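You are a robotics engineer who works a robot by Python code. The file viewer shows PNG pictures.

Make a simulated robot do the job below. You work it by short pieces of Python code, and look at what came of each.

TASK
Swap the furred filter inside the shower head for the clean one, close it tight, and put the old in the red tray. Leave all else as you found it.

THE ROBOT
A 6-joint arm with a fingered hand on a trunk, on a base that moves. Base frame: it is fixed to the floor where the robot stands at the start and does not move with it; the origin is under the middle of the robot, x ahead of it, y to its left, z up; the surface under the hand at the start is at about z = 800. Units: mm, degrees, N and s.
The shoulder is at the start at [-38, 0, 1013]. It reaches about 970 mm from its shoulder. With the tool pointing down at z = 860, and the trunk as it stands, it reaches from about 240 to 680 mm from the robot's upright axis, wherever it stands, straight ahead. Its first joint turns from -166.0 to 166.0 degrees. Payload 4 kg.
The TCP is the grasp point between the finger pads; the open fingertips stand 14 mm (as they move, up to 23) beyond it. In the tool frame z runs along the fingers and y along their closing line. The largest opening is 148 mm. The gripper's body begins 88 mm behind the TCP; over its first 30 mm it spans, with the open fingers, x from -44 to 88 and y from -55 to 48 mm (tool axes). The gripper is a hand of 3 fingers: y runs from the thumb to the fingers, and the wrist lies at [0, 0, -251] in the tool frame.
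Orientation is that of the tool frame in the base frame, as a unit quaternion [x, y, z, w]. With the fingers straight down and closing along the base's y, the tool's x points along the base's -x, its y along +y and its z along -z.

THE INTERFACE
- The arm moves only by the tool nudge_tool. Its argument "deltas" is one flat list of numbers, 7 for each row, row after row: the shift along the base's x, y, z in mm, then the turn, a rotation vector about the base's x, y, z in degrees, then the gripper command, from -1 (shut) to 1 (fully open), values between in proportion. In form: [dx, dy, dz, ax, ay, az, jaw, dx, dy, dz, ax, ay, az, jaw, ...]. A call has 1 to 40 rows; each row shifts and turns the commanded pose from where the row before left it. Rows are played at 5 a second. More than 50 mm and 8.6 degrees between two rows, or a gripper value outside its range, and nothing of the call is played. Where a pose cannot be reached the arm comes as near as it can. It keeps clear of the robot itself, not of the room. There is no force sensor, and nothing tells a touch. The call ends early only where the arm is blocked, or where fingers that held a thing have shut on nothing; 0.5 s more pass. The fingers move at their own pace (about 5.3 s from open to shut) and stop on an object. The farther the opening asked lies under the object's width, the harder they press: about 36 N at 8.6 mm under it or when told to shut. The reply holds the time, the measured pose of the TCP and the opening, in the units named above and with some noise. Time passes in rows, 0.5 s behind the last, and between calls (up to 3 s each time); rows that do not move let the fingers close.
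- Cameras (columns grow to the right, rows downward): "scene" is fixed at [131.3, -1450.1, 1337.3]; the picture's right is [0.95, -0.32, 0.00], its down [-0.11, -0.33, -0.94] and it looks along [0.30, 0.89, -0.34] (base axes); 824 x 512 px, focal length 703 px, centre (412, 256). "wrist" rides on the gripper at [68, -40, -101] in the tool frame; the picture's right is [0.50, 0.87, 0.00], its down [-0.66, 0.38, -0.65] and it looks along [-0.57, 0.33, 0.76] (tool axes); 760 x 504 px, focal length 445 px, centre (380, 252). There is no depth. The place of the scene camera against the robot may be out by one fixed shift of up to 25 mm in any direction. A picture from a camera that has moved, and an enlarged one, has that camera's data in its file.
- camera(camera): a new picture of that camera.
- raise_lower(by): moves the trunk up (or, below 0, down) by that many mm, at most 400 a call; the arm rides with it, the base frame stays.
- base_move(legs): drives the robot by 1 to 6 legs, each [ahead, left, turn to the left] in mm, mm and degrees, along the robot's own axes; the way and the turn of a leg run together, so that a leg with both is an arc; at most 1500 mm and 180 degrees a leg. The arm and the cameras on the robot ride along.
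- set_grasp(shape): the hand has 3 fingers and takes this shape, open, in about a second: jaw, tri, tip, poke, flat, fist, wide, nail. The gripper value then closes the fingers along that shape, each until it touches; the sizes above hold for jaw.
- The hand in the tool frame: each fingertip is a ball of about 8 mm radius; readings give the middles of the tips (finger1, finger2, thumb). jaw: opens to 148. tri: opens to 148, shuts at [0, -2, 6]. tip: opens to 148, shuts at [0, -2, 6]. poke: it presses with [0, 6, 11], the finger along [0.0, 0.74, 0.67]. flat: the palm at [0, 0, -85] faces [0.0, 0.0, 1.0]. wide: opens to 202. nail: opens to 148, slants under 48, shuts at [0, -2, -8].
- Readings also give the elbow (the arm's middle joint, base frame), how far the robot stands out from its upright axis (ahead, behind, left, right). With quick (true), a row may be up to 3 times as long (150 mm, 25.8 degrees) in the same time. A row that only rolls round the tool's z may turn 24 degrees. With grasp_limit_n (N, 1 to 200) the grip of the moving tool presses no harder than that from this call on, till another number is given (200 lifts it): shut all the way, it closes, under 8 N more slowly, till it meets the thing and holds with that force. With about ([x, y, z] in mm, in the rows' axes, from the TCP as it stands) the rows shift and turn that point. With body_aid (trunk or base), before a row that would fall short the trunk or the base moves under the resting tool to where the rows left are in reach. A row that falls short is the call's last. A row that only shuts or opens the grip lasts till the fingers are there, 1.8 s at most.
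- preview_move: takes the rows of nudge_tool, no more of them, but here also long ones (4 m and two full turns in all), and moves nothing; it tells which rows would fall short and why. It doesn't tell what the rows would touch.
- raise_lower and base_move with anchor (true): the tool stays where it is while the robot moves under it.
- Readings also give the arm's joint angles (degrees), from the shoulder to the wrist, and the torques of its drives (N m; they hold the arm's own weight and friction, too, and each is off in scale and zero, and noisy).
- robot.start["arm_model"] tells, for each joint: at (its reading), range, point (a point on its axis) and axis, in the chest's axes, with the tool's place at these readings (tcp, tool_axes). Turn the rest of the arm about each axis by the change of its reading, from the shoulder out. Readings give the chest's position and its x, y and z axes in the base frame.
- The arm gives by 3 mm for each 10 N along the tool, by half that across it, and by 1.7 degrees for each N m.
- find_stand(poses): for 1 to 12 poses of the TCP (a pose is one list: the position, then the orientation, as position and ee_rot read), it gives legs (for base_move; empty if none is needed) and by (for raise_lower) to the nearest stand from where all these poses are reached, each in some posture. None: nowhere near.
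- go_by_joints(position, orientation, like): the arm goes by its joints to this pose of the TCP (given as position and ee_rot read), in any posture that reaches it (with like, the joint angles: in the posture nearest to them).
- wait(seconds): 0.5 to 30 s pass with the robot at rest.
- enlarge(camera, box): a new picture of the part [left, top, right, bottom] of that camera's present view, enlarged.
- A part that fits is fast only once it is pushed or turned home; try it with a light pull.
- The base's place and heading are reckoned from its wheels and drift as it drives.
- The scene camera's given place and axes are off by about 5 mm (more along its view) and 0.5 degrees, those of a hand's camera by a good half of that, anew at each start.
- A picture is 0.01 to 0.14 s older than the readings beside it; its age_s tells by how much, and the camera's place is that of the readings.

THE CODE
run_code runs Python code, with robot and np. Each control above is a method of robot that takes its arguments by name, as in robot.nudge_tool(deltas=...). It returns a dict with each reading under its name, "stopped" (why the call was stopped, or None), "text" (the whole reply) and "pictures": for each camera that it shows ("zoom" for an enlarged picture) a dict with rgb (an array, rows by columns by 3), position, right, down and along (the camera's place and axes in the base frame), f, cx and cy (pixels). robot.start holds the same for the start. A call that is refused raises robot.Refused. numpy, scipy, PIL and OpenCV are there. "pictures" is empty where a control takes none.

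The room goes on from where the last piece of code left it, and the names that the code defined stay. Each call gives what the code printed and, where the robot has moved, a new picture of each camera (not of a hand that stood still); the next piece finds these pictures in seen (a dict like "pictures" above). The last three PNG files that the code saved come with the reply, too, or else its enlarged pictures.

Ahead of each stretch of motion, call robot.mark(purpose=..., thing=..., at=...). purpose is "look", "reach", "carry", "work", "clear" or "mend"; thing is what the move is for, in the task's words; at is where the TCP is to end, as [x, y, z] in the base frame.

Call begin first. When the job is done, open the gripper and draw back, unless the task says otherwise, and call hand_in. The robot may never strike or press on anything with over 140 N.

Request:
begin()

```text
The code runs in /workdir/runs/start0.
time_s: 0.0
position: [413.8, -59.2, 1058.7]
ee_rot: [0.001, 1.0, 0.0, 0.0]
finger_gap: 147.7
shape: jaw
fingertips: [[70.6, 41.6, 6.0], [-70.8, 41.6, 6.0], [-0.3, -82.1, 5.7]]
joint angles: [8.7, 0.8, 0.0, 95.0, 1.7, 73.3, -99.0]
joint torques: [1.73, -17.56, -0.16, -6.71, -0.03, -0.03, 0.03]
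elbow: [78.3, -5.4, 1372.5]
trunk travel left (down, up): [-163.0, 154.0]
robot x, y, heading: [0.3, 0.1, 0.3]
stands out: [496.0, 314.0, 357.0, 260.0]
chest position: [-67.8, 0.5, 1019.5]
chest axes: [[0.9815, 0.0, -0.1915], [0.0, 1.0, 0.0], [0.1915, 0.0, 0.9815]]
at 0 s; pictures: scene, wrist
```

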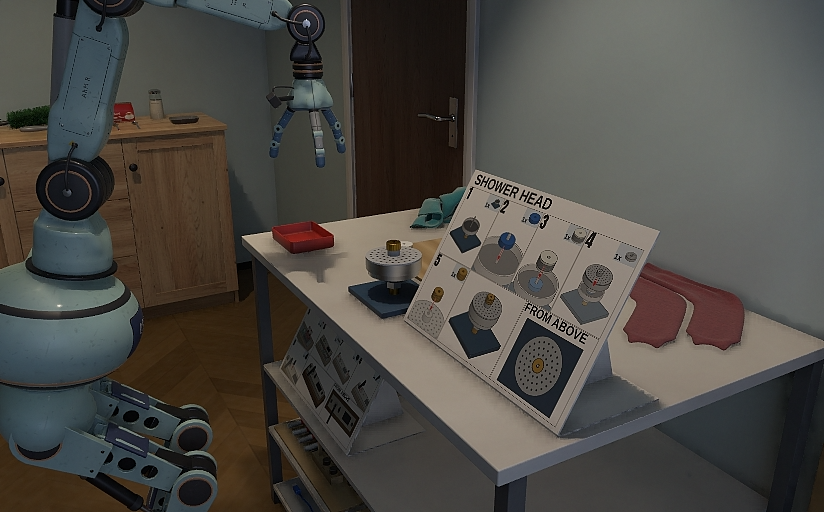

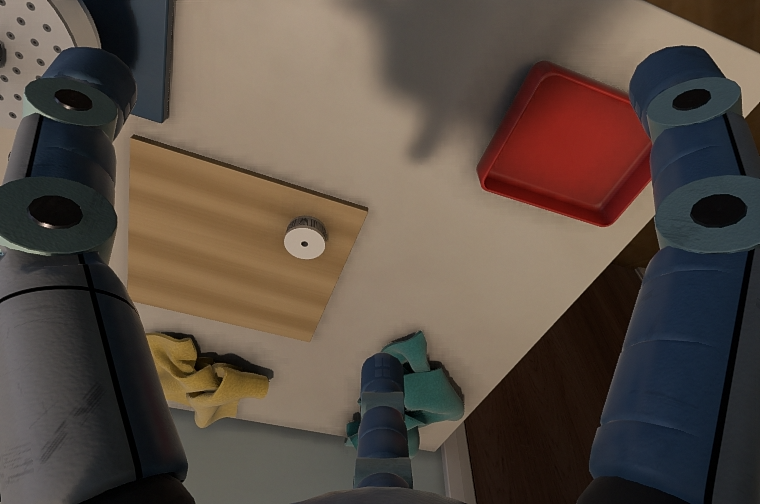

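```python
from PIL import Image
import json
def save(p,name):
    Image.fromarray(np.asarray(p['rgb']).astype(np.uint8)).save(name)
r=robot.enlarge(camera='scene',box=[400,160,670,440]); save(r['pictures']['zoom'],'card.png'); z_card=r['pictures']['zoom']
r=robot.enlarge(camera='scene',box=[330,225,465,325]); save(r['pictures']['zoom'],'head.png'); z_head=r['pictures']['zoom']
print(r['text'])
print({k:v for k,v in z_head.items() if k!='rgb'})
print(robot.start.keys())
print(robot.start['arm_model'])
for c in ['scene','wrist']:
    print({k:v for k,v in robot.start['pictures'][c].items() if k!='rgb'})
```

```text
5.12 times; it has an f, cx and cy of its own
{'position': array([  131.3, -1450.1,  1337.3]), 'right': array([ 0.9468, -0.3218,  0.    ]), 'down': array([-0.1105, -0.3251, -0.9392]), 'along': array([ 0.3022,  0.8892, -0.3434]), 'f': 3601.2, 'cx': 486.2, 'cy': 158.7, 'age_s': 0.123}
dict_keys(['stopped', 'text', 'time_s', 'position', 'ee_rot', 'finger_gap', 'shape', 'fingertips', 'joint angles', 'joint torques', 'elbow', 'trunk travel left (down, up)', 'robot x, y, heading', 'stands out', 'chest position', 'chest axes', 'pictures', 'arm_model'])
{'at': [8.65, 0.83, 0.0, 94.99, 1.72, 73.26, -98.99], 'range': [[-164.0, 164.0], [-84.0, 118.0], [0.0, 0.0], [2.0, 147.0], [-164.0, 164.0], [-115.0, 115.0], [-172.0, 172.0]], 'point': [[30.0, 0.0, -167.5], [30.0, 0.0, 0.0], [31.6, -0.2, 112.3], [73.0, -6.5, 373.8], [185.6, -23.7, 400.4], [416.7, -58.8, 376.6], [430.1, -58.8, 307.9]], 'axis': [[0.0, 0.0, -1.0], [0.1504, 0.9886, 0.0], [0.0, 0.0, 0.0], [0.1504, 0.9886, 0.0], [0.9835, -0.1497, -0.1014], [0.1534, 0.9877, 0.0299], [0.1917, -0.0001, -0.9815]], 'slides': [False, False, False, False, False, False, False], 'tcp': [464.7, -58.9, 130.6], 'tool_axes': [[-0.9815, -0.0001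, -0.1917], [0.0, 1.0, -0.0001], [0.1917, -0.0001, -0.9815]]}
{'position': array([  131.3, -1450.1,  1337.3]), 'right': array([ 0.9468, -0.3218,  0.    ]), 'down': array([-0.1105, -0.3251, -0.9392]), 'along': array([ 0.3022,  0.8892, -0.3434]), 'f': 703.4, 'cx': 412.0, 'cy': 256.0, 'age_s': 0.123}
{'position': array([ 345.1,  -97.5, 1159.9]), 'right': array([-4.995e-01,  8.663e-01, -1.000e-04]), 'down': array([0.6553, 0.3779, 0.654 ]), 'along': array([ 0.5666,  0.3267, -0.7565]), 'f': 445.2, 'cx': 380.0, 'cy': 252.0, 'age_s': 0.115}
at 0 s; pictures: card.png, head.png
```

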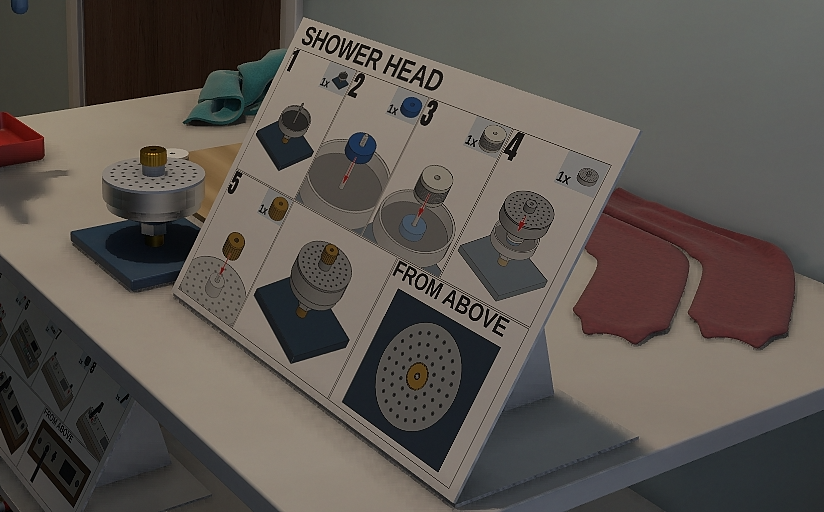

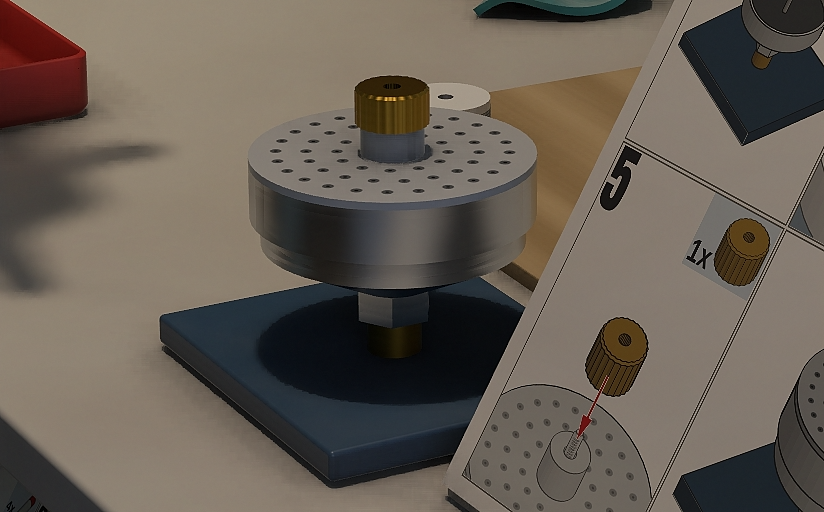

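```python
def zoom(cam,box,name=None,gain=1.0):
    r=robot.enlarge(camera=cam,box=box); p=r['pictures']['zoom']
    if name:
        Image.fromarray(np.clip(np.asarray(p['rgb']).astype(float)*gain,0,255).astype(np.uint8)).save(name)
    return p
zoom('scene',[440,180,570,310],'c1.png',1.6)
zoom('scene',[500,210,650,340],'c2.png',1.6)
zoom('scene',[400,250,530,370],'c3.png',1.6)
```

```text
at 0 s; pictures: c1.png, c2.png, c3.png
```

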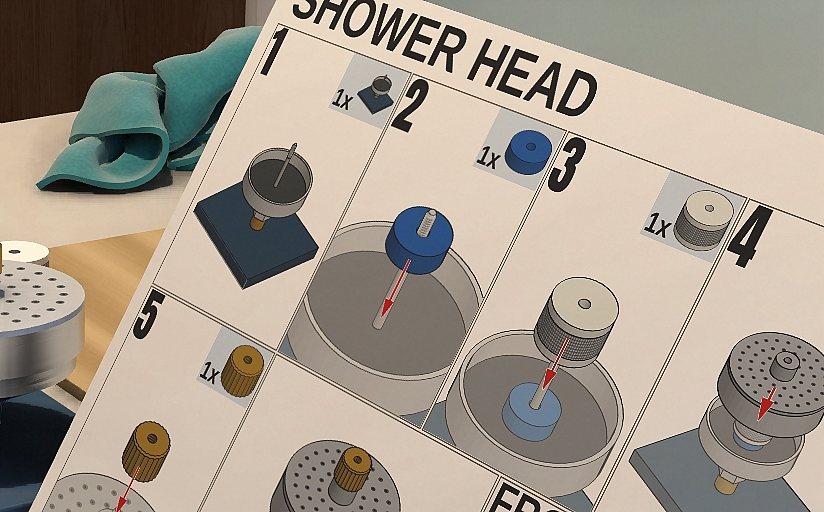

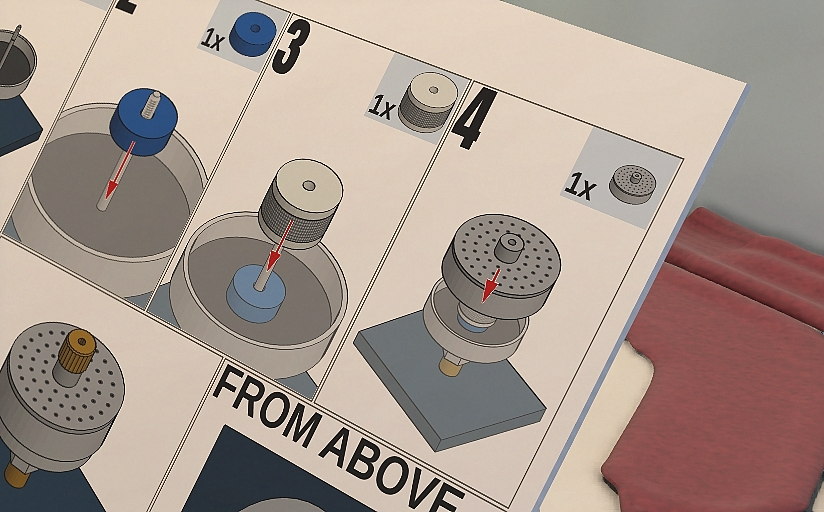

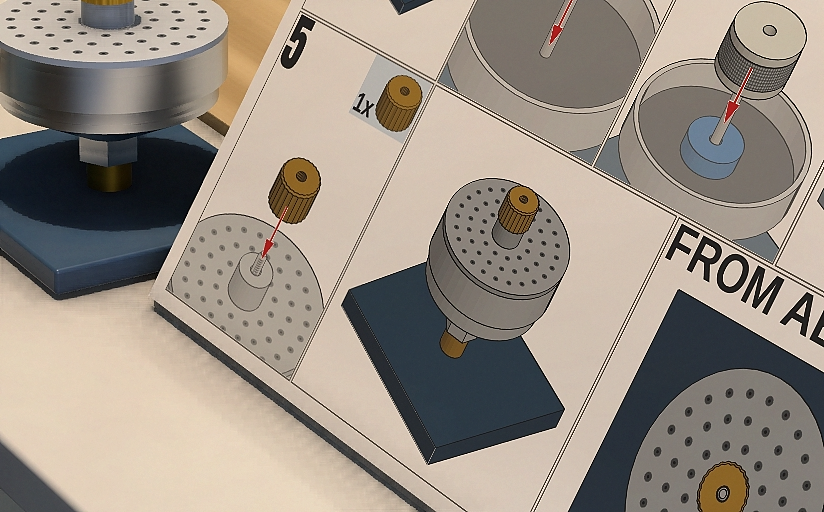

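```python
zw_f=zoom('wrist',[245,198,365,278],'w1.png',1.4)
zw_h=zoom('wrist',[0,0,210,140],'w2.png',1.4)
zs_h=zoom('scene',[355,232,435,282],'s1.png',1.5)
```

```text
at 0 s; pictures: w1.png, w2.png, s1.png
```

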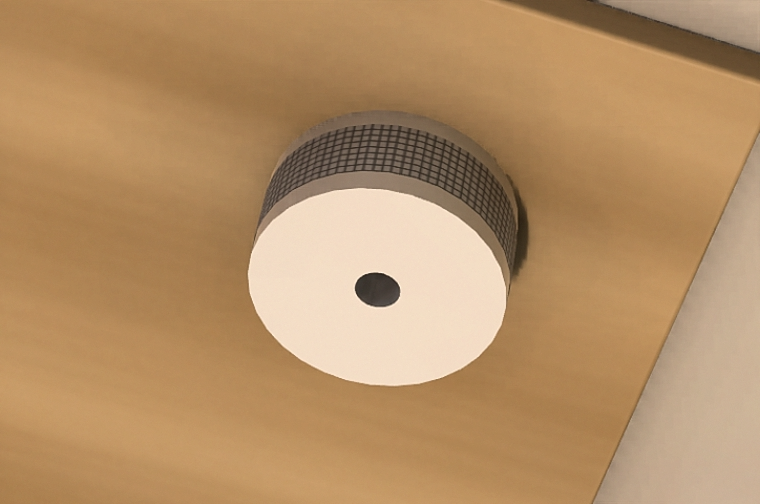

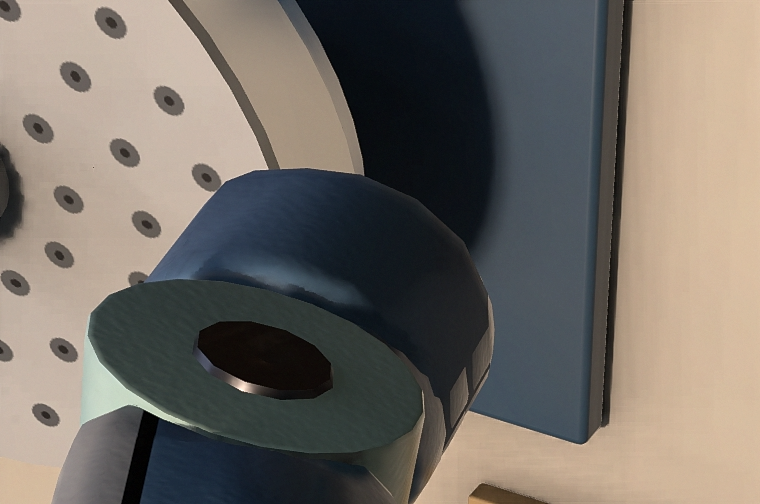

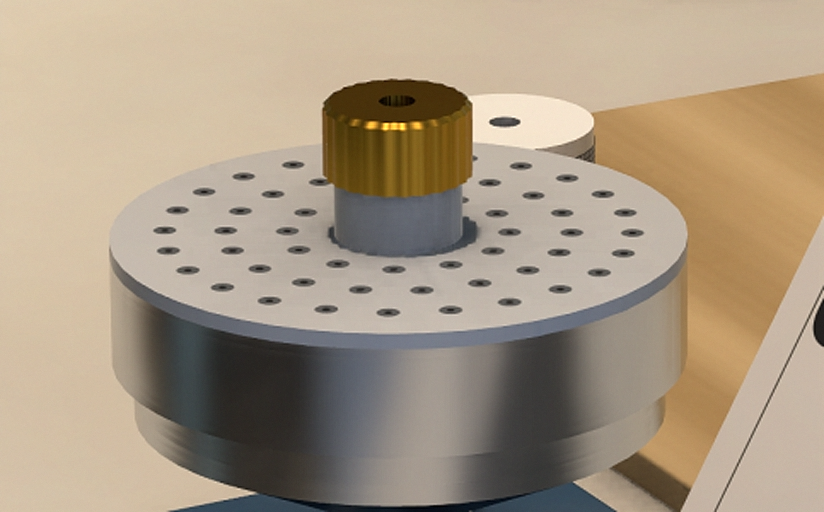

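```python
from scipy.spatial.transform import Rotation as Rot
def ray(p,u,v):
    d=np.array(p['along'])+np.array(p['right'])*(u-p['cx'])/p['f']+np.array(p['down'])*(v-p['cy'])/p['f']
    return np.array(p['position'],float),d/np.linalg.norm(d)
def onz(p,u,v,z):
    o,d=ray(p,u,v); return o+d*(z-o[2])/d[2]
def proj(p,X):
    d=np.array(X,float)-p['position']; z=d@p['along']
    return np.array([p['cx']+p['f']*(d@p['right'])/z,p['cy']+p['f']*(d@p['down'])/z])
def tri(rays):
    A=np.zeros((3,3));b=np.zeros(3)
    for o,d in rays:
        M=np.eye(3)-np.outer(d,d);A+=M;b+=M@o
    X=np.linalg.solve(A,b)
    return X,[np.linalg.norm(np.cross(X-o,d)) for o,d in rays]
np.set_printoptions(precision=2,suppress=True)
S0=robot.start['pictures']['scene'];W0=robot.start['pictures']['wrist']
print('filter top',tri([ray(zw_f,377.5,290),ray(zs_h,504.5,121.5)]))
print('nut top scene z?',[onz(zs_h,397,101,z) for z in (900,920,940,960)])
print('blue corner',onz(zw_h,608,426,800), onz(zw_h,586,443,812))
for n,uv in dict(b1=(133,136),b2=(368,209),b3=(311,341),t1=(541,62),t2=(478,170),t3=(608,226)).items(): print(n,onz(W0,*uv,805))
zs_hand=zoom('scene',[250,70,380,180],'s1.png',1.5)
zs_tray=zoom('scene',[230,195,370,285],'s2.png',1.5)
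zw_tray=zoom('wrist',[450,50,690,240],'w1.png',1.5)
R0=Rot.from_quat(robot.start['ee_rot'])
for t in robot.start['fingertips']:
    X=np.array(robot.start['position'])+R0.apply(t); print(X,proj(zs_hand,X),proj(W0,X))
```

```text
filter top (array([606.85, -23.72, 825.78]), [np.float64(12.589842198278339), np.float64(12.589842198278644)])
nut top scene z? [array([ 508.02, -231.68,  900.  ]), array([ 490.79, -287.4 ,  920.  ]), array([ 473.56, -343.13,  940.  ]), array([ 456.33, -398.85,  960.  ])]
blue corner [ 574.27 -172.12  800.  ] [ 573.33 -173.06  812.  ]
b1 [ 602.79 -194.14  805.  ]
b2 [568.85  18.04 805.  ]
b3 [784.66  54.49 805.  ]
t1 [381.53  66.55 805.  ]
t2 [481.05  83.71 805.  ]
t3 [466.8  236.65 805.  ]
[ 343.28  -17.46 1052.7 ] [269.9  359.75] [674.48  79.93]
[ 484.68  -17.74 1052.7 ] [583.67 339.89] [378.53 375.11]
[ 413.94 -141.3  1053.  ] [490.2  404.57] [75.01 77.58]
at 0 s; pictures: s1.png, s2.png, w1.png
```

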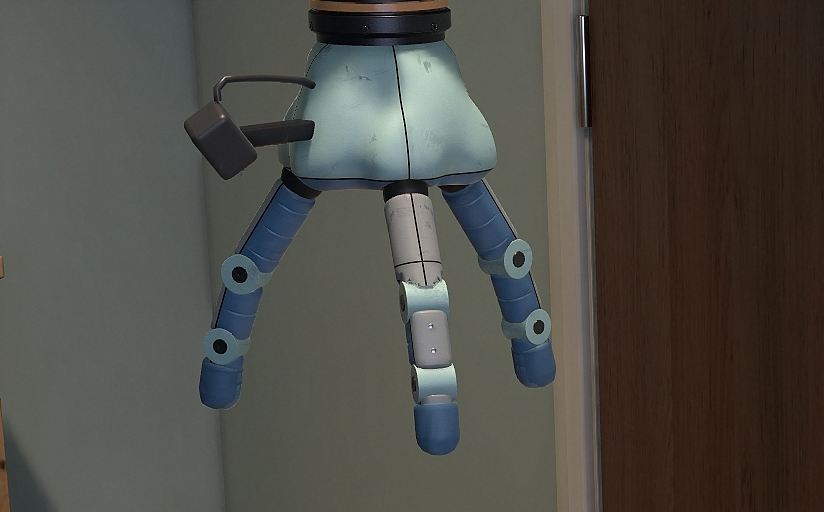

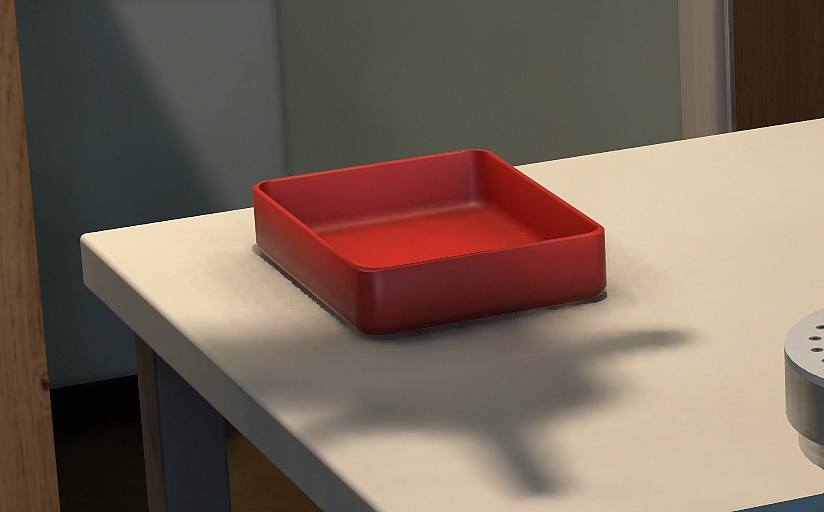

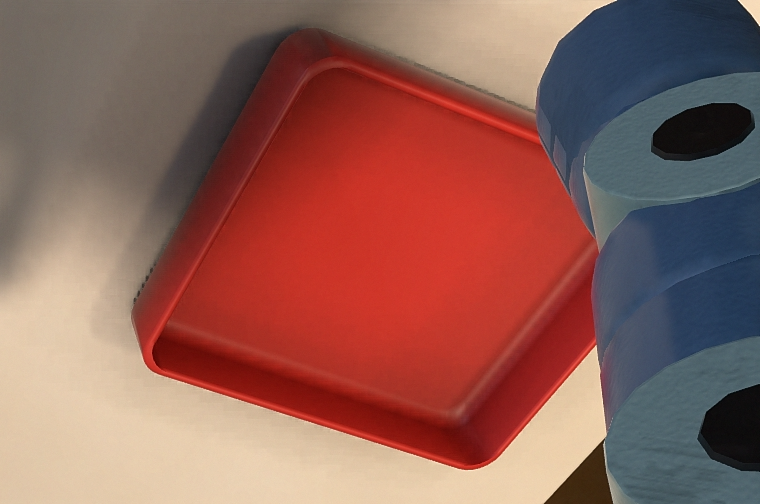

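```python
from scipy.optimize import least_squares
def corr(p,x):
    q=dict(p); R=Rot.from_rotvec(np.radians(x[3:6]))
    q['position']=np.array(p['position'])+x[:3]
    for k in('right','down','along'): q[k]=R.apply(p[k])
    return q
tips=[np.array(robot.start['position'])+R0.apply(t) for t in robot.start['fingertips']]
obs=[(220,389),(534,368),(437,434)]
def res(x):
    r=[]
    for X,o in zip(tips,obs): r+=list((proj(corr(zs_hand,x),X)-o)/2.5)
    F=x[6:9]
    r+=list((proj(corr(zs_h,x),F)-(504.5,121.5))/3); r+=list((proj(zw_f,F)-(377.5,290))/15)
    r+=list(x[:3]/14)+list(x[3:6]/0.35)
    return r
s=least_squares(res,np.r_[np.zeros(6),606,-23,826]); xs=s.x[:6]; print(s.x,np.array(res(s.x)))
zh=corr(zs_h,xs); zhd=corr(z_head,xs); S=corr(S0,xs)
for z in (795,800,805):
    c=[onz(zhd,*uv,z) for uv in [(161,347),(332,487)]]
    print(z,c, onz(zw_h,608,426,z))
    print('tray', [onz(corr(zs_tray,xs),*uv,z) for uv in [(254,250),(370,337),(606,297)]])
    print('card', [onz(S,*uv,z) for uv in [(404,322),(558,437),(660,404)]])
print('post base',[onz(zhd,395,348,z) for z in (808,812,816)])
for z in (905,910,915,920,925): print(z,onz(zh,397,101,z))
# plate top circle from the wrist view
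for z in (880,885,890,895):
    P=np.array([onz(zw_h,*uv,z)[:2] for uv in [(168,0),(205,47),(243,110),(267,168)]]+[onz(zw_h,0,459,z)[:2],onz(zw_h,60,463,z)[:2]])
    s2=least_squares(lambda c:np.linalg.norm(P-c[:2],axis=1)-c[2],[520,-240,50]); print(z,s2.x,s2.fun,onz(zh,399,237,z))
```

```text
[ 15.95  -4.39   8.16   0.15  -0.05  -0.23 621.31 -22.72 828.16] [-0.16 -0.17  0.09 -0.03  0.16  0.14 -0.    0.   -0.01  0.01  1.14 -0.31
  0.58  0.44 -0.14 -0.67]
795 [array([ 450.71, -181.92,  795.  ]), array([ 477.08, -327.11,  795.  ])] [ 577.45 -173.16  795.  ]
tray [array([356.61, 209.87, 795.  ]), array([384.62,  82.58, 795.  ]), array([486.55,  99.72, 795.  ])]
card [array([ 512.92, -347.95,  795.  ]), array([ 594.86, -756.97,  795.  ]), array([ 776.95, -732.67,  795.  ])]
800 [array([ 447.95, -193.48,  800.  ]), array([ 474.08, -337.35,  800.  ])] [ 574.27 -172.12  800.  ]
tray [array([354.71, 194.75, 800.  ]), array([382.46,  68.62, 800.  ]), array([483.47,  85.61, 800.  ])]
card [array([ 509.6, -358. ,  800. ]), array([ 590.79, -763.3 ,  800.  ]), array([ 771.23, -739.23,  800.  ])]
805 [array([ 445.2 , -205.04,  805.  ]), array([ 471.09, -347.59,  805.  ])] [ 571.09 -171.09  805.  ]
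tray [array([352.8 , 179.64, 805.  ]), array([380.31,  54.66, 805.  ]), array([480.39,  71.49, 805.  ])]
card [array([ 506.28, -368.05,  805.  ]), array([ 586.73, -769.64,  805.  ]), array([ 765.51, -745.79,  805.  ])]
post base [array([ 527.92, -242.09,  808.  ]), array([ 525.09, -251.11,  812.  ]), array([ 522.26, -260.13,  816.  ])]
905 [ 535.28 -217.54  905.  ]
910 [ 530.87 -231.58  910.  ]
915 [ 526.47 -245.62  915.  ]
920 [ 522.06 -259.66  920.  ]
925 [ 517.66 -273.71  925.  ]
880 [ 530.76 -265.61   56.69] [-0.37  0.08  0.28  0.09  0.58 -0.66] [ 533.35 -224.12  880.  ]
885 [ 527.44 -262.61   55.67] [-0.36  0.08  0.27  0.09  0.57 -0.64] [ 529.21 -237.34  885.  ]
890 [ 524.13 -259.61   54.66] [-0.36  0.08  0.27  0.09  0.56 -0.63] [ 525.06 -250.56  890.  ]
895 [ 520.81 -256.61   53.65] [-0.35  0.08  0.26  0.08  0.55 -0.62] [ 520.91 -263.77  895.  ]
at 0 s; pictures: none, as the robot has not moved
```

```python
c0=np.array([509.6,-358,800]); n=np.array([0.98,0.196,0])
s3=least_squares(lambda a:proj(S,c0+a[0]*n+[0,0,a[1]])-(475,170),[100,250]); ct=c0+s3.x[0]*n+[0,0,s3.x[1]]; print('card top left',ct)
for f in np.linspace(0,1,6):
    X=c0+(ct-c0)*f; print(X,np.linalg.norm(X[:2]-[523,-258]))
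RD=Rot.from_quat([0,1,0,0])
def Ryaw(y): return Rot.from_euler('z',y,degrees=True)*RD
def g(gap): return float(np.clip(gap/148*2-1,-1,1))
cmd=dict(p=np.array(robot.start['position'],float),yaw=-0.1,j=1.0)
log=[]
def rows_to(p,yaw,j,st=None,step=40,astep=8.4,n=None,ramp=False):
    st=st or cmd
    d=np.array(p,float)-st['p']; a=yaw-st['yaw']
    n=n or int(max(1,np.ceil(np.linalg.norm(d)/step-1e-9),np.ceil(abs(a)/astep-1e-9)))
    return [[*(d/n),0,0,a/n,(st['j']+(j-st['j'])*(i+1)/n) if ramp else j] for i in range(n)]
def tilt(r):
    R=Rot.from_quat(r['ee_rot']); z=R.apply([0,0,1]); x=R.apply([-1,0,0])
    return np.degrees(z[:2]),np.degrees(np.arctan2(x[1],x[0]))
def show(r):
    print('t',r['time_s'],'stop',r['stopped'],'pos',r['position'],'tilt/yaw',*tilt(r),'gap',r['finger_gap'])
    print('  tips',r['fingertips'],'\n  q',r['joint angles'],'\n  tq',r['joint torques'],'\n  cmd',cmd)
def play(rows,verbose=True,**k):
    r=robot.nudge_tool(deltas=[float(v) for row in rows for v in row],**k)
    A=np.array(rows); cmd['p']=cmd['p']+A[:,:3].sum(0); cmd['yaw']+=A[:,5].sum(); cmd['j']=A[-1,6]
    log.append(r)
    if verbose: show(r)
    if r['stopped']: print(r['text'])
    return r
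def path(*legs):
    st=dict(cmd); out=[]
    for L in legs:
        p,yaw,j=L[:3]; k=L[3] if len(L)>3 else {}
        out+=rows_to(p,yaw,j,st,**k); st=dict(p=np.array(p,float),yaw=yaw,j=j)
    return out
def prev(rows):
    print(robot.preview_move(deltas=[float(v) for row in rows for v in row])['text'])
prev(path(([523,-258,1010],-140,g(60)),([523,-258,965],-278,g(50)),([523,-258,915],-278,g(50))))
prev(path(([523,-258,915],50,g(60))))
```

```text
card top left [ 653.39 -329.24 1062.88]
[ 509.6 -358.   800. ] 100.89380555812136
[ 538.36 -352.25  852.58] 95.49151567184813
[ 567.12 -346.5   905.15] 98.88325196770002
[ 595.87 -340.75  957.73] 110.26043652735318
[ 624.63 -334.99 1010.3 ] 127.5030532802698
[ 653.39 -329.24 1062.88] 148.58294558082417
every row is in reach
fingertips at the last pose, as now bent (base frame): [[472.0, -322.0, 909.0], [492.0, -182.0, 909.0], [604.0, -269.0, 909.0]]
every row is in reach
fingertips at the last pose, as now bent (base frame): [[446.0, -286.0, 909.0], [537.0, -177.0, 909.0], [586.0, -310.0, 909.0]]
at 0 s; pictures: scene, wrist
```

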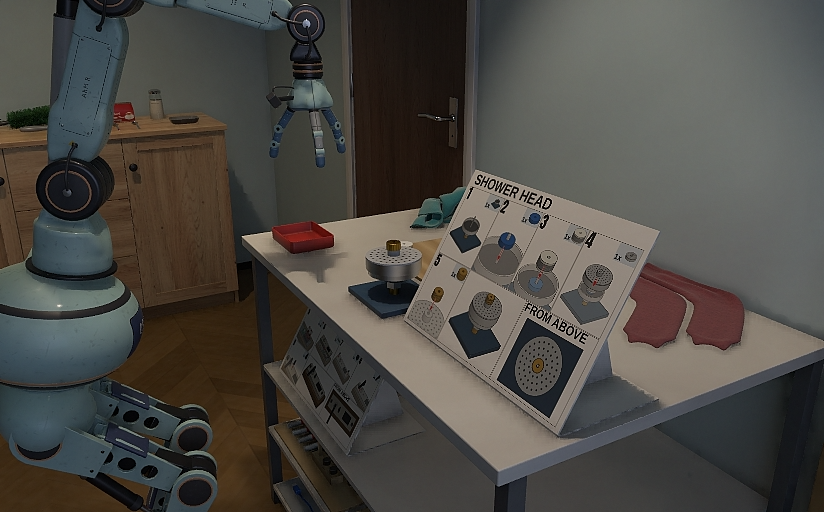

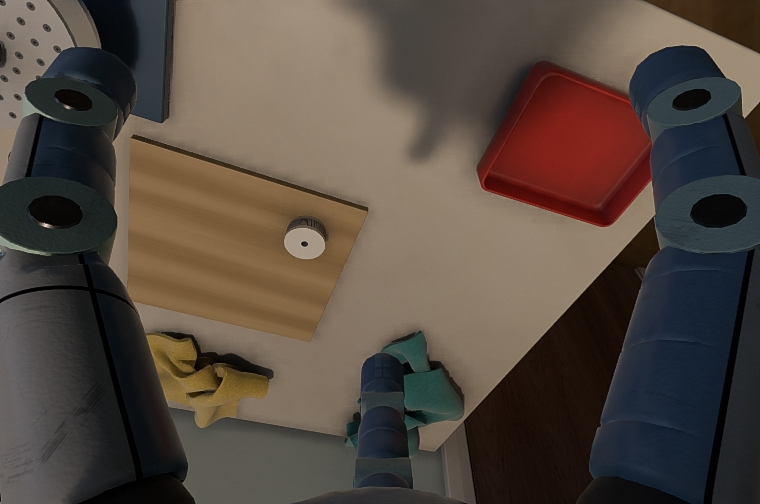

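```python
robot.mark(purpose='reach',thing='brass nut of the shower head',at=[523,-258,925])
r=play(path(([505,-225,1005],-134,g(80))))
def zat(cam,X,half,name=None,gain=1.4,p=None):
    p=p or robot.camera(camera=cam)['pictures'][cam]
    q=corr(p,xs) if cam=='scene' else p
    u,v=proj(q,X); H,W=p['rgb'].shape[:2]; hv=half*H/W
    u=np.clip(u,half,W-half); v=np.clip(v,hv,H-hv)
    return zoom(cam,[int(round(u-half)),int(round(v-hv)),int(round(u+half)),int(round(v+hv))],name,gain)
r1=r
v1=zat('wrist',[523,-258,919],63,'w1.png')
print(proj(v1,[523,-258,919]))
print(r['text'])
```

```text
t 3.6 stop None pos [504.8, -224.9, 1003.5] tilt/yaw [-0.04  0.11] -133.84359850890024 gap 79.1
  tips [[41.4, 24.0, 5.8], [-40.8, 24.1, 6.4], [0.0, -48.2, 5.6]] 
  q [24.9, 24.3, 0.0, 69.4, 4.8, 76.3, 18.3] 
  tq [3.18, -27.76, -0.26, -6.31, -0.01, -0.01, 0.0] 
  cmd {'p': array([ 505., -225., 1005.]), 'yaw': np.float64(-134.0), 'j': np.float64(0.08108108108108114)}
[379.79 251.84]
time_s: 3.6
position: [504.8, -224.9, 1003.5]
ee_rot: [0.92, 0.392, 0.0, -0.001]
finger_gap: 79.1
shape: jaw
fingertips: [[41.4, 24.0, 5.8], [-40.8, 24.1, 6.4], [0.0, -48.2, 5.6]]
joint angles: [24.9, 24.3, 0.0, 69.4, 4.8, 76.3, 18.3]
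joint torques: [3.18, -27.76, -0.26, -6.31, -0.01, -0.01, 0.0]
elbow: [190.4, -78.9, 1299.2]
joints allow a turn about the tool's z of: [150.0, -190.0]
trunk travel left (down, up): [-163.0, 154.0]
robot x, y, heading: [0.3, 0.1, 0.3]
stands out: [582.0, 314.0, 357.0, 303.0]
chest position: [-67.6, 0.3, 1019.5]
chest axes: [[0.9815, 0.0001, -0.1917], [0.0, 1.0, 0.0002], [0.1917, -0.0002, 0.9815]]
at 4 s; pictures: scene, wrist, w1.png
```

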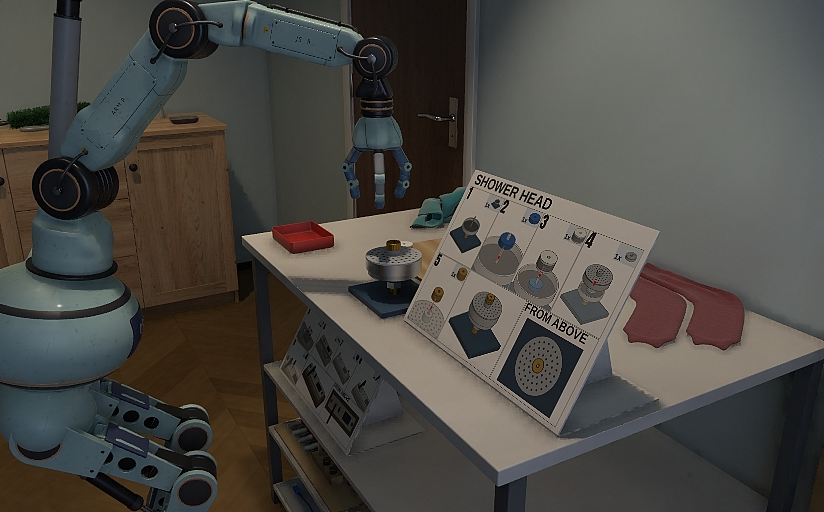

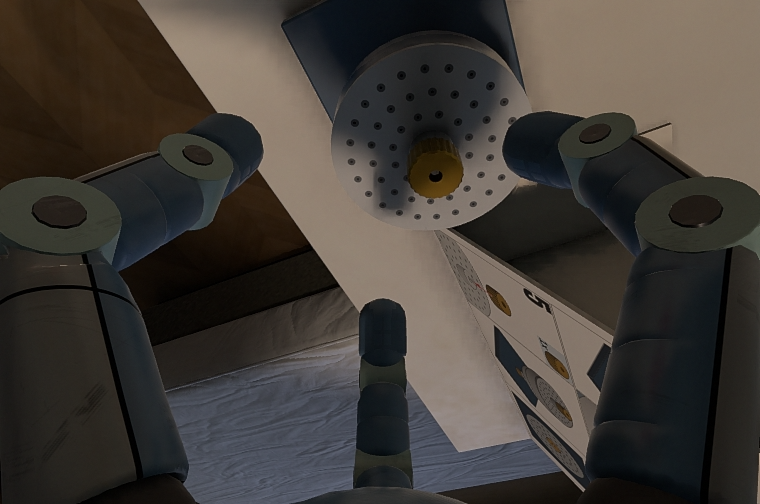

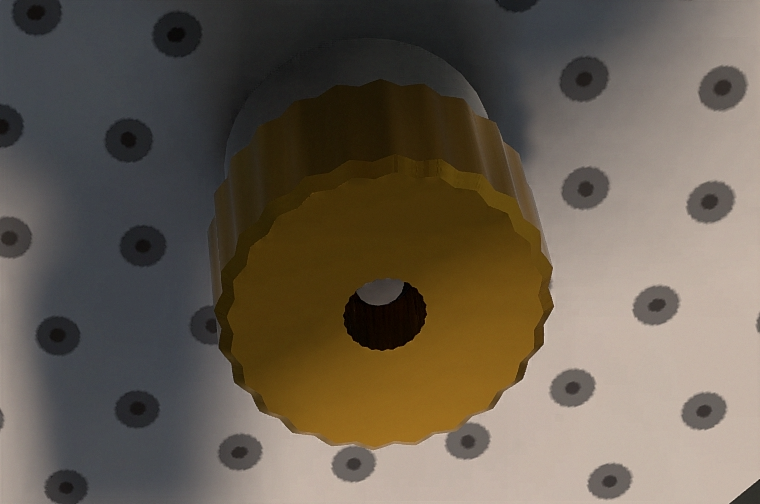

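```python
X,e=tri([ray(v1,385,314),ray(zh,397,101)]); print(X,e)
sh1=zat('scene',[505,-225,1010],66,'s1.png')
r=play(path(([X[0],X[1],958],-277,g(48))))
r2=r
v2=zat('wrist',X,70,'w1.png')
sh2=zat('scene',[X[0],X[1],930],66,'s2.png')
```

```text
[ 521.9  -262.25  920.96] [np.float64(0.6209736791815436), np.float64(0.6209736791814029)]
t 7.7 stop None pos [521.2, -262.1, 957.0] tilt/yaw [-0.08  0.09] 83.26702171013639 gap 47.3
  tips [[27.4, 16.3, 5.4], [-28.0, 15.9, 6.0], [0.2, -32.6, 6.0]] 
  q [27.3, 31.4, 0.0, 65.2, 5.4, 73.7, 158.5] 
  tq [3.53, -30.02, -0.11, -6.24, -0.09, -0.19, 0.0] 
  cmd {'p': array([ 521.9 , -262.25,  958.  ]), 'yaw': np.float64(-277.0), 'j': np.float64(-0.3513513513513513)}
at 8 s; pictures: scene, wrist, s1.png, w1.png, s2.png
```

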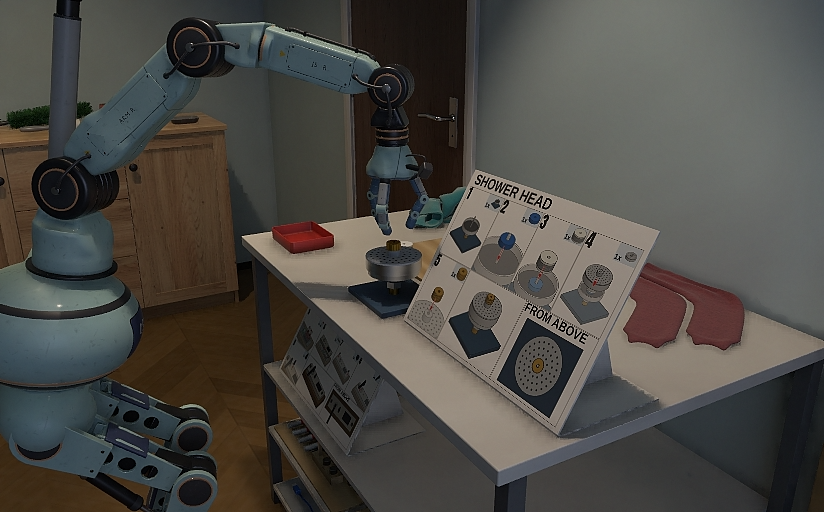

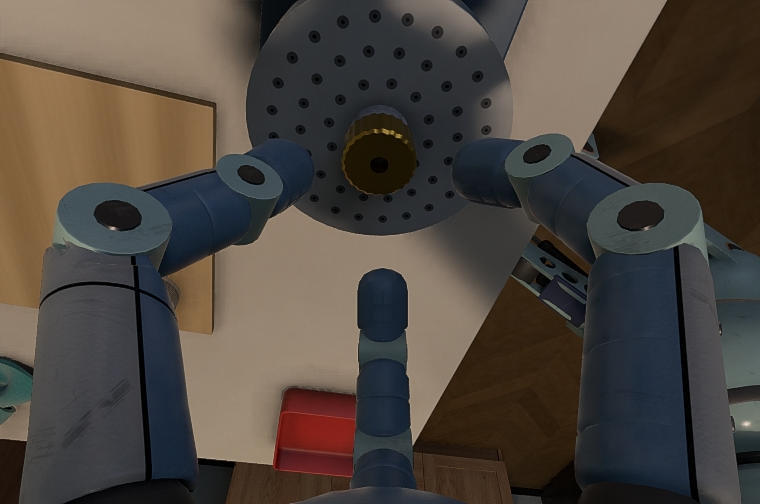

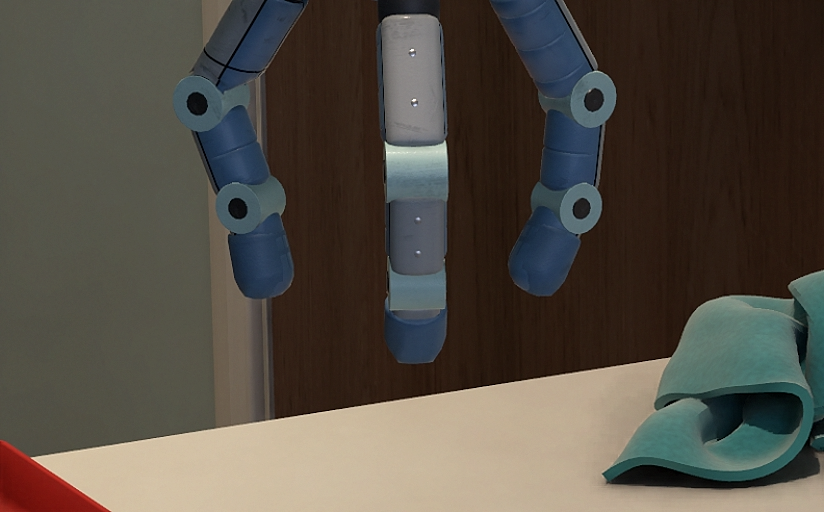

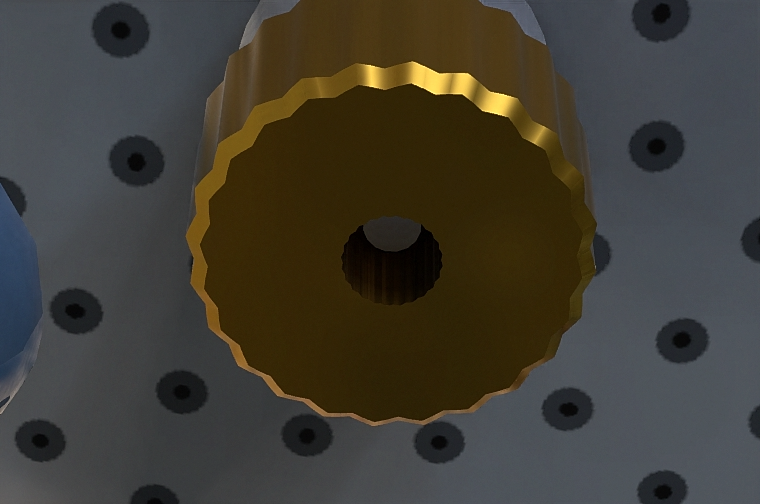

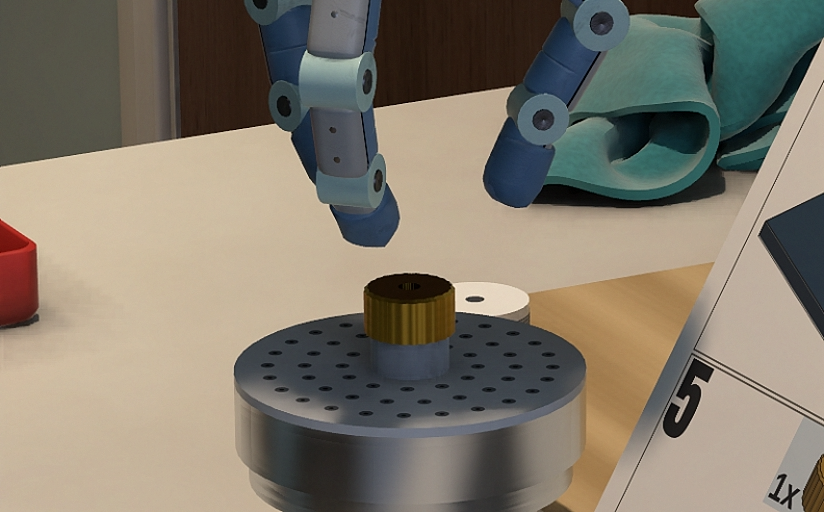

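```python
print(tri([ray(v1,385,314),ray(v2,392,260.5)]))
rr=robot.camera(camera='wrist'); print(rr.keys()); print(rr['text'])
for i in range(3):
    rr=robot.camera(camera='wrist'); print(rr.get('position'),rr['pictures']['wrist']['position'],rr['pictures']['wrist']['along'])
vt=zoom('wrist',[200,110,560,350],'w1.png',1.8)
R=Rot.from_quat(r2['ee_rot'])
for t in r2['fingertips']:
    Xt=np.array(r2['position'])+R.apply(t); print(Xt,proj(vt,Xt),8*vt['f']/np.linalg.norm(Xt-vt['position']),proj(corr(sh2,xs),Xt))
print(R.inv().apply(vt['position']-np.array(r2['position'])),[R.inv().apply(vt[k]).round(4).tolist() for k in('right','down','along')])
```

```text
(array([ 521.76, -262.31,  921.51]), [np.float64(0.7525559226803703), np.float64(0.752555922680373)])
dict_keys(['stopped', 'text', 'taken', 'pictures'])
taken
None [ 551.2 -334.  1057.3] [-0.26  0.6  -0.76]
None [ 551.2 -334.  1057.3] [-0.26  0.6  -0.76]
None [ 551.2 -334.  1057.3] [-0.26  0.6  -0.76]
[ 501.79 -287.39  951.59] [590.65 128.08] 59.523139614626174 [370.5  220.17]
[ 508.68 -232.42  951.06] [375.19 383.23] 48.879713940458075 [338.86 166.81]
[ 553.54 -266.11  950.95] [157.25 119.72] 59.26840054188317 [514.81 184.21]
[  67.75  -38.07 -100.45] [[0.4988, 0.8667, 0.0018], [-0.6564, 0.3791, -0.6525], [-0.5661, 0.3242, 0.7578]]
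at 8 s; pictures: w1.png
```

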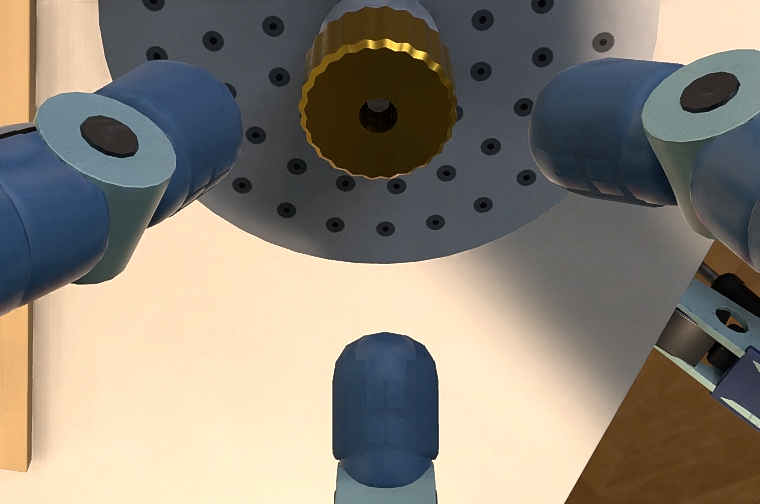

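```python
def wc(p,x=None):
    x=xw if x is None else x
    q=dict(p); B=np.array([p['right'],p['down'],p['along']]).T
    q['position']=np.array(p['position'])+B@x[:3]
    B2=B@Rot.from_rotvec(np.radians(x[3:6])).as_matrix()
    q['right'],q['down'],q['along']=B2.T
    return q
tips2=[np.array(r2['position'])+Rot.from_quat(r2['ee_rot']).apply(t) for t in [[27.9,16.1,5.9],[-27.9,16.1,5.9],[0,-32.2,5.9]]]
def res(x):
    s_,w_,N,F=x[:6],x[6:12],x[12:15],x[15:18]; r=[]
    for X,o in zip(tips,obs): r+=list((proj(corr(zs_hand,s_),X)-o)/2.5)
    r+=list((proj(corr(sh2,s_),tips2[0])-(368,219))/3)+list((proj(corr(sh2,s_),tips2[2])-(512,181))/3)
    r+=list((proj(corr(zs_h,s_),F)-(504.5,121.5))/2)+list((proj(wc(zw_f,w_),F)-(377.5,290))/6)
    r+=list((proj(corr(zs_h,s_),N)-(397,101))/2)
    r+=list((proj(wc(v1,w_),N)-(385,314))/5)+list((proj(wc(v2,w_),N)-(392,260.5))/5)
    q=wc(vt,w_)
    r+=list((proj(q,tips2[1])-(385.5,384))/3)+list(((proj(q,tips2[0])+proj(q,tips2[2]))/2-(385.5,124))/3)
    r+=list(s_[:3]/14)+list(s_[3:]/0.35)+list(w_[:3]/2)+list(w_[3:]/0.2)
    return r
s=least_squares(res,np.r_[xs,np.zeros(6),522,-262,921,621,-23,828]); print(s.x); print(np.array(res(s.x)))
xs=s.x[:6]; xw=s.x[6:12]; N=s.x[12:15]; F=s.x[15:18]
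q=wc(v2); print('nut dia',np.linalg.norm(onz(q,187,238,N[2]-1)-onz(q,597,238,N[2]-1)),'hole',np.linalg.norm(onz(q,342,260,N[2])-onz(q,442,260,N[2])))
print([ (z,proj(q,[N[0],N[1],N[2]-z])) for z in (0,2,3,4,5,6)])
```

```text
[  17.36   -7.49    7.28    0.21   -0.03   -0.17   -1.21   -0.04   -0.93
    0.07    0.03    0.03  521.85 -261.92  920.38  621.01  -24.04  828.29]
[-0.08 -0.19 -0.02 -0.06 -0.05 -0.03  0.58  0.5  -0.15  0.39 -0.02  0.01
 -0.02  0.04 -0.08 -0.3   0.39 -0.42  0.45 -0.2  -0.68  0.21 -0.5   0.47
  1.24 -0.54  0.52  0.6  -0.07 -0.48 -0.61 -0.02 -0.47  0.36  0.17  0.13]
nut dia 26.433217280671965 hole 6.443668856691432
[(0, array([394.25, 259.5 ])), (2, array([394.28, 243.98])), (3, array([394.3 , 236.33])), (4, array([394.31, 228.76])), (5, array([394.33, 221.25])), (6, array([394.34, 213.82]))]
at 8 s; pictures: none, as the robot has not moved
```

```python
robot.mark(purpose='reach',thing='brass nut of the shower head',at=[522,-262,920])
P=[522.3,-262.0,921]
r=play(path((P,-277,g(42),dict(step=13)),(P,-277,g(16),dict(n=2))))
BOXS=[353,222,433,272]
v3=zoom('wrist',[290,160,470,280],'w1.png',1.8)
s3=zoom('scene',BOXS,'s1.png',1.6)
```

```text
t 10.4 stop None pos [521.2, -263.0, 918.4] tilt/yaw [0.01 0.16] 83.35270219956482 gap 26.9
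  tips [[15.3, 8.8, 3.6], [-16.3, 9.6, 5.2], [-0.4, -18.8, 5.0]] 
  q [26.9, 32.9, 0.0, 68.8, 5.5, 68.6, 158.1] 
  tq [4.46, -35.4, -0.05, -8.02, -0.22, 0.32, 0.03] 
  cmd {'p': array([ 522.3, -262. ,  921. ]), 'yaw': np.float64(-277.0), 'j': np.float64(-0.7837837837837838)}
at 10 s; pictures: scene, wrist, w1.png, s1.png
```

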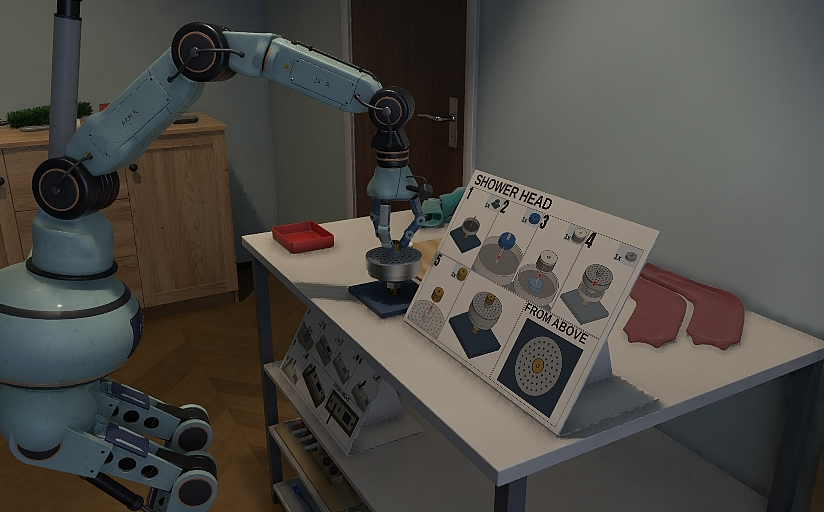

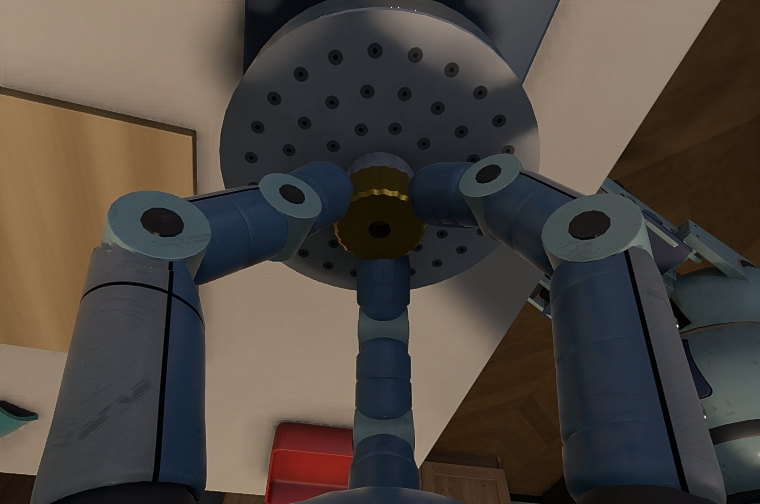

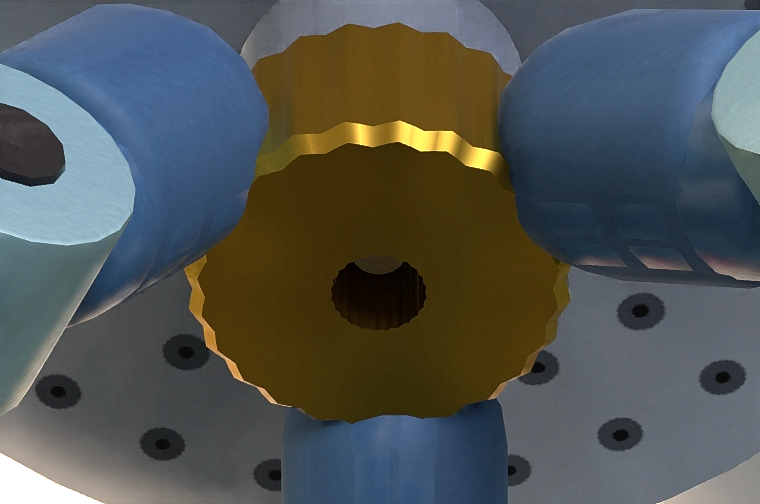

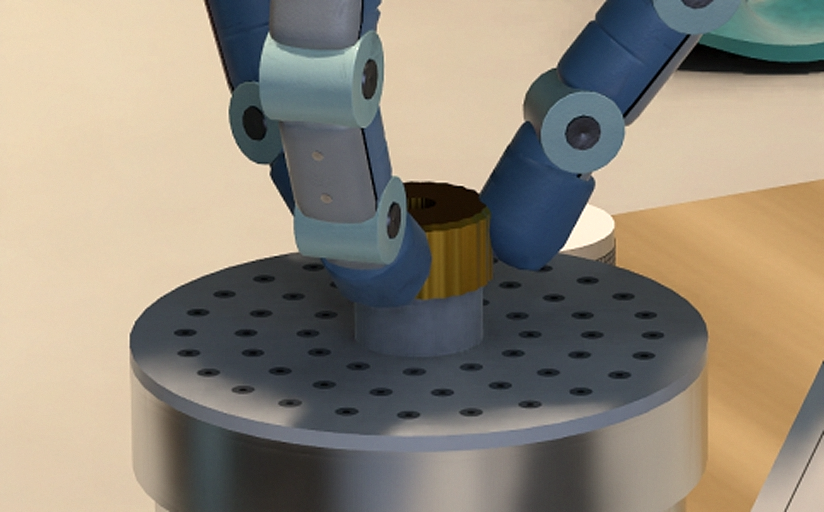

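```python
print(onz(wc(v3),379,293,920.4))
robot.mark(purpose='work',thing='brass nut of the shower head (unscrew)',at=[522,-262,920])
P=[522.8,-262.0,920.5]
r=play(path((P,-252,g(16))))
v4=zoom('wrist',[290,160,470,280],'w1.png',1.8)
s4=zoom('scene',BOXS,'s1.png',1.6)
```

```text
[ 522.4  -261.65  920.4 ]
t 11.5 stop None pos [521.5, -263.4, 918.4] tilt/yaw [ 0.25 -0.04] 107.97871501349742 gap 26.8
  tips [[15.3, 8.8, 3.6], [-15.6, 9.4, 4.3], [0.6, -18.6, 3.7]] 
  q [26.9, 32.8, 0.0, 69.0, 5.4, 68.1, 133.5] 
  tq [2.03, -33.64, -0.13, -8.11, 0.25, 0.29, -0.01] 
  cmd {'p': array([ 522.8, -262. ,  920.5]), 'yaw': np.float64(-252.0), 'j': np.float64(-0.7837837837837838)}
at 11 s; pictures: scene, wrist, w1.png, s1.png
```

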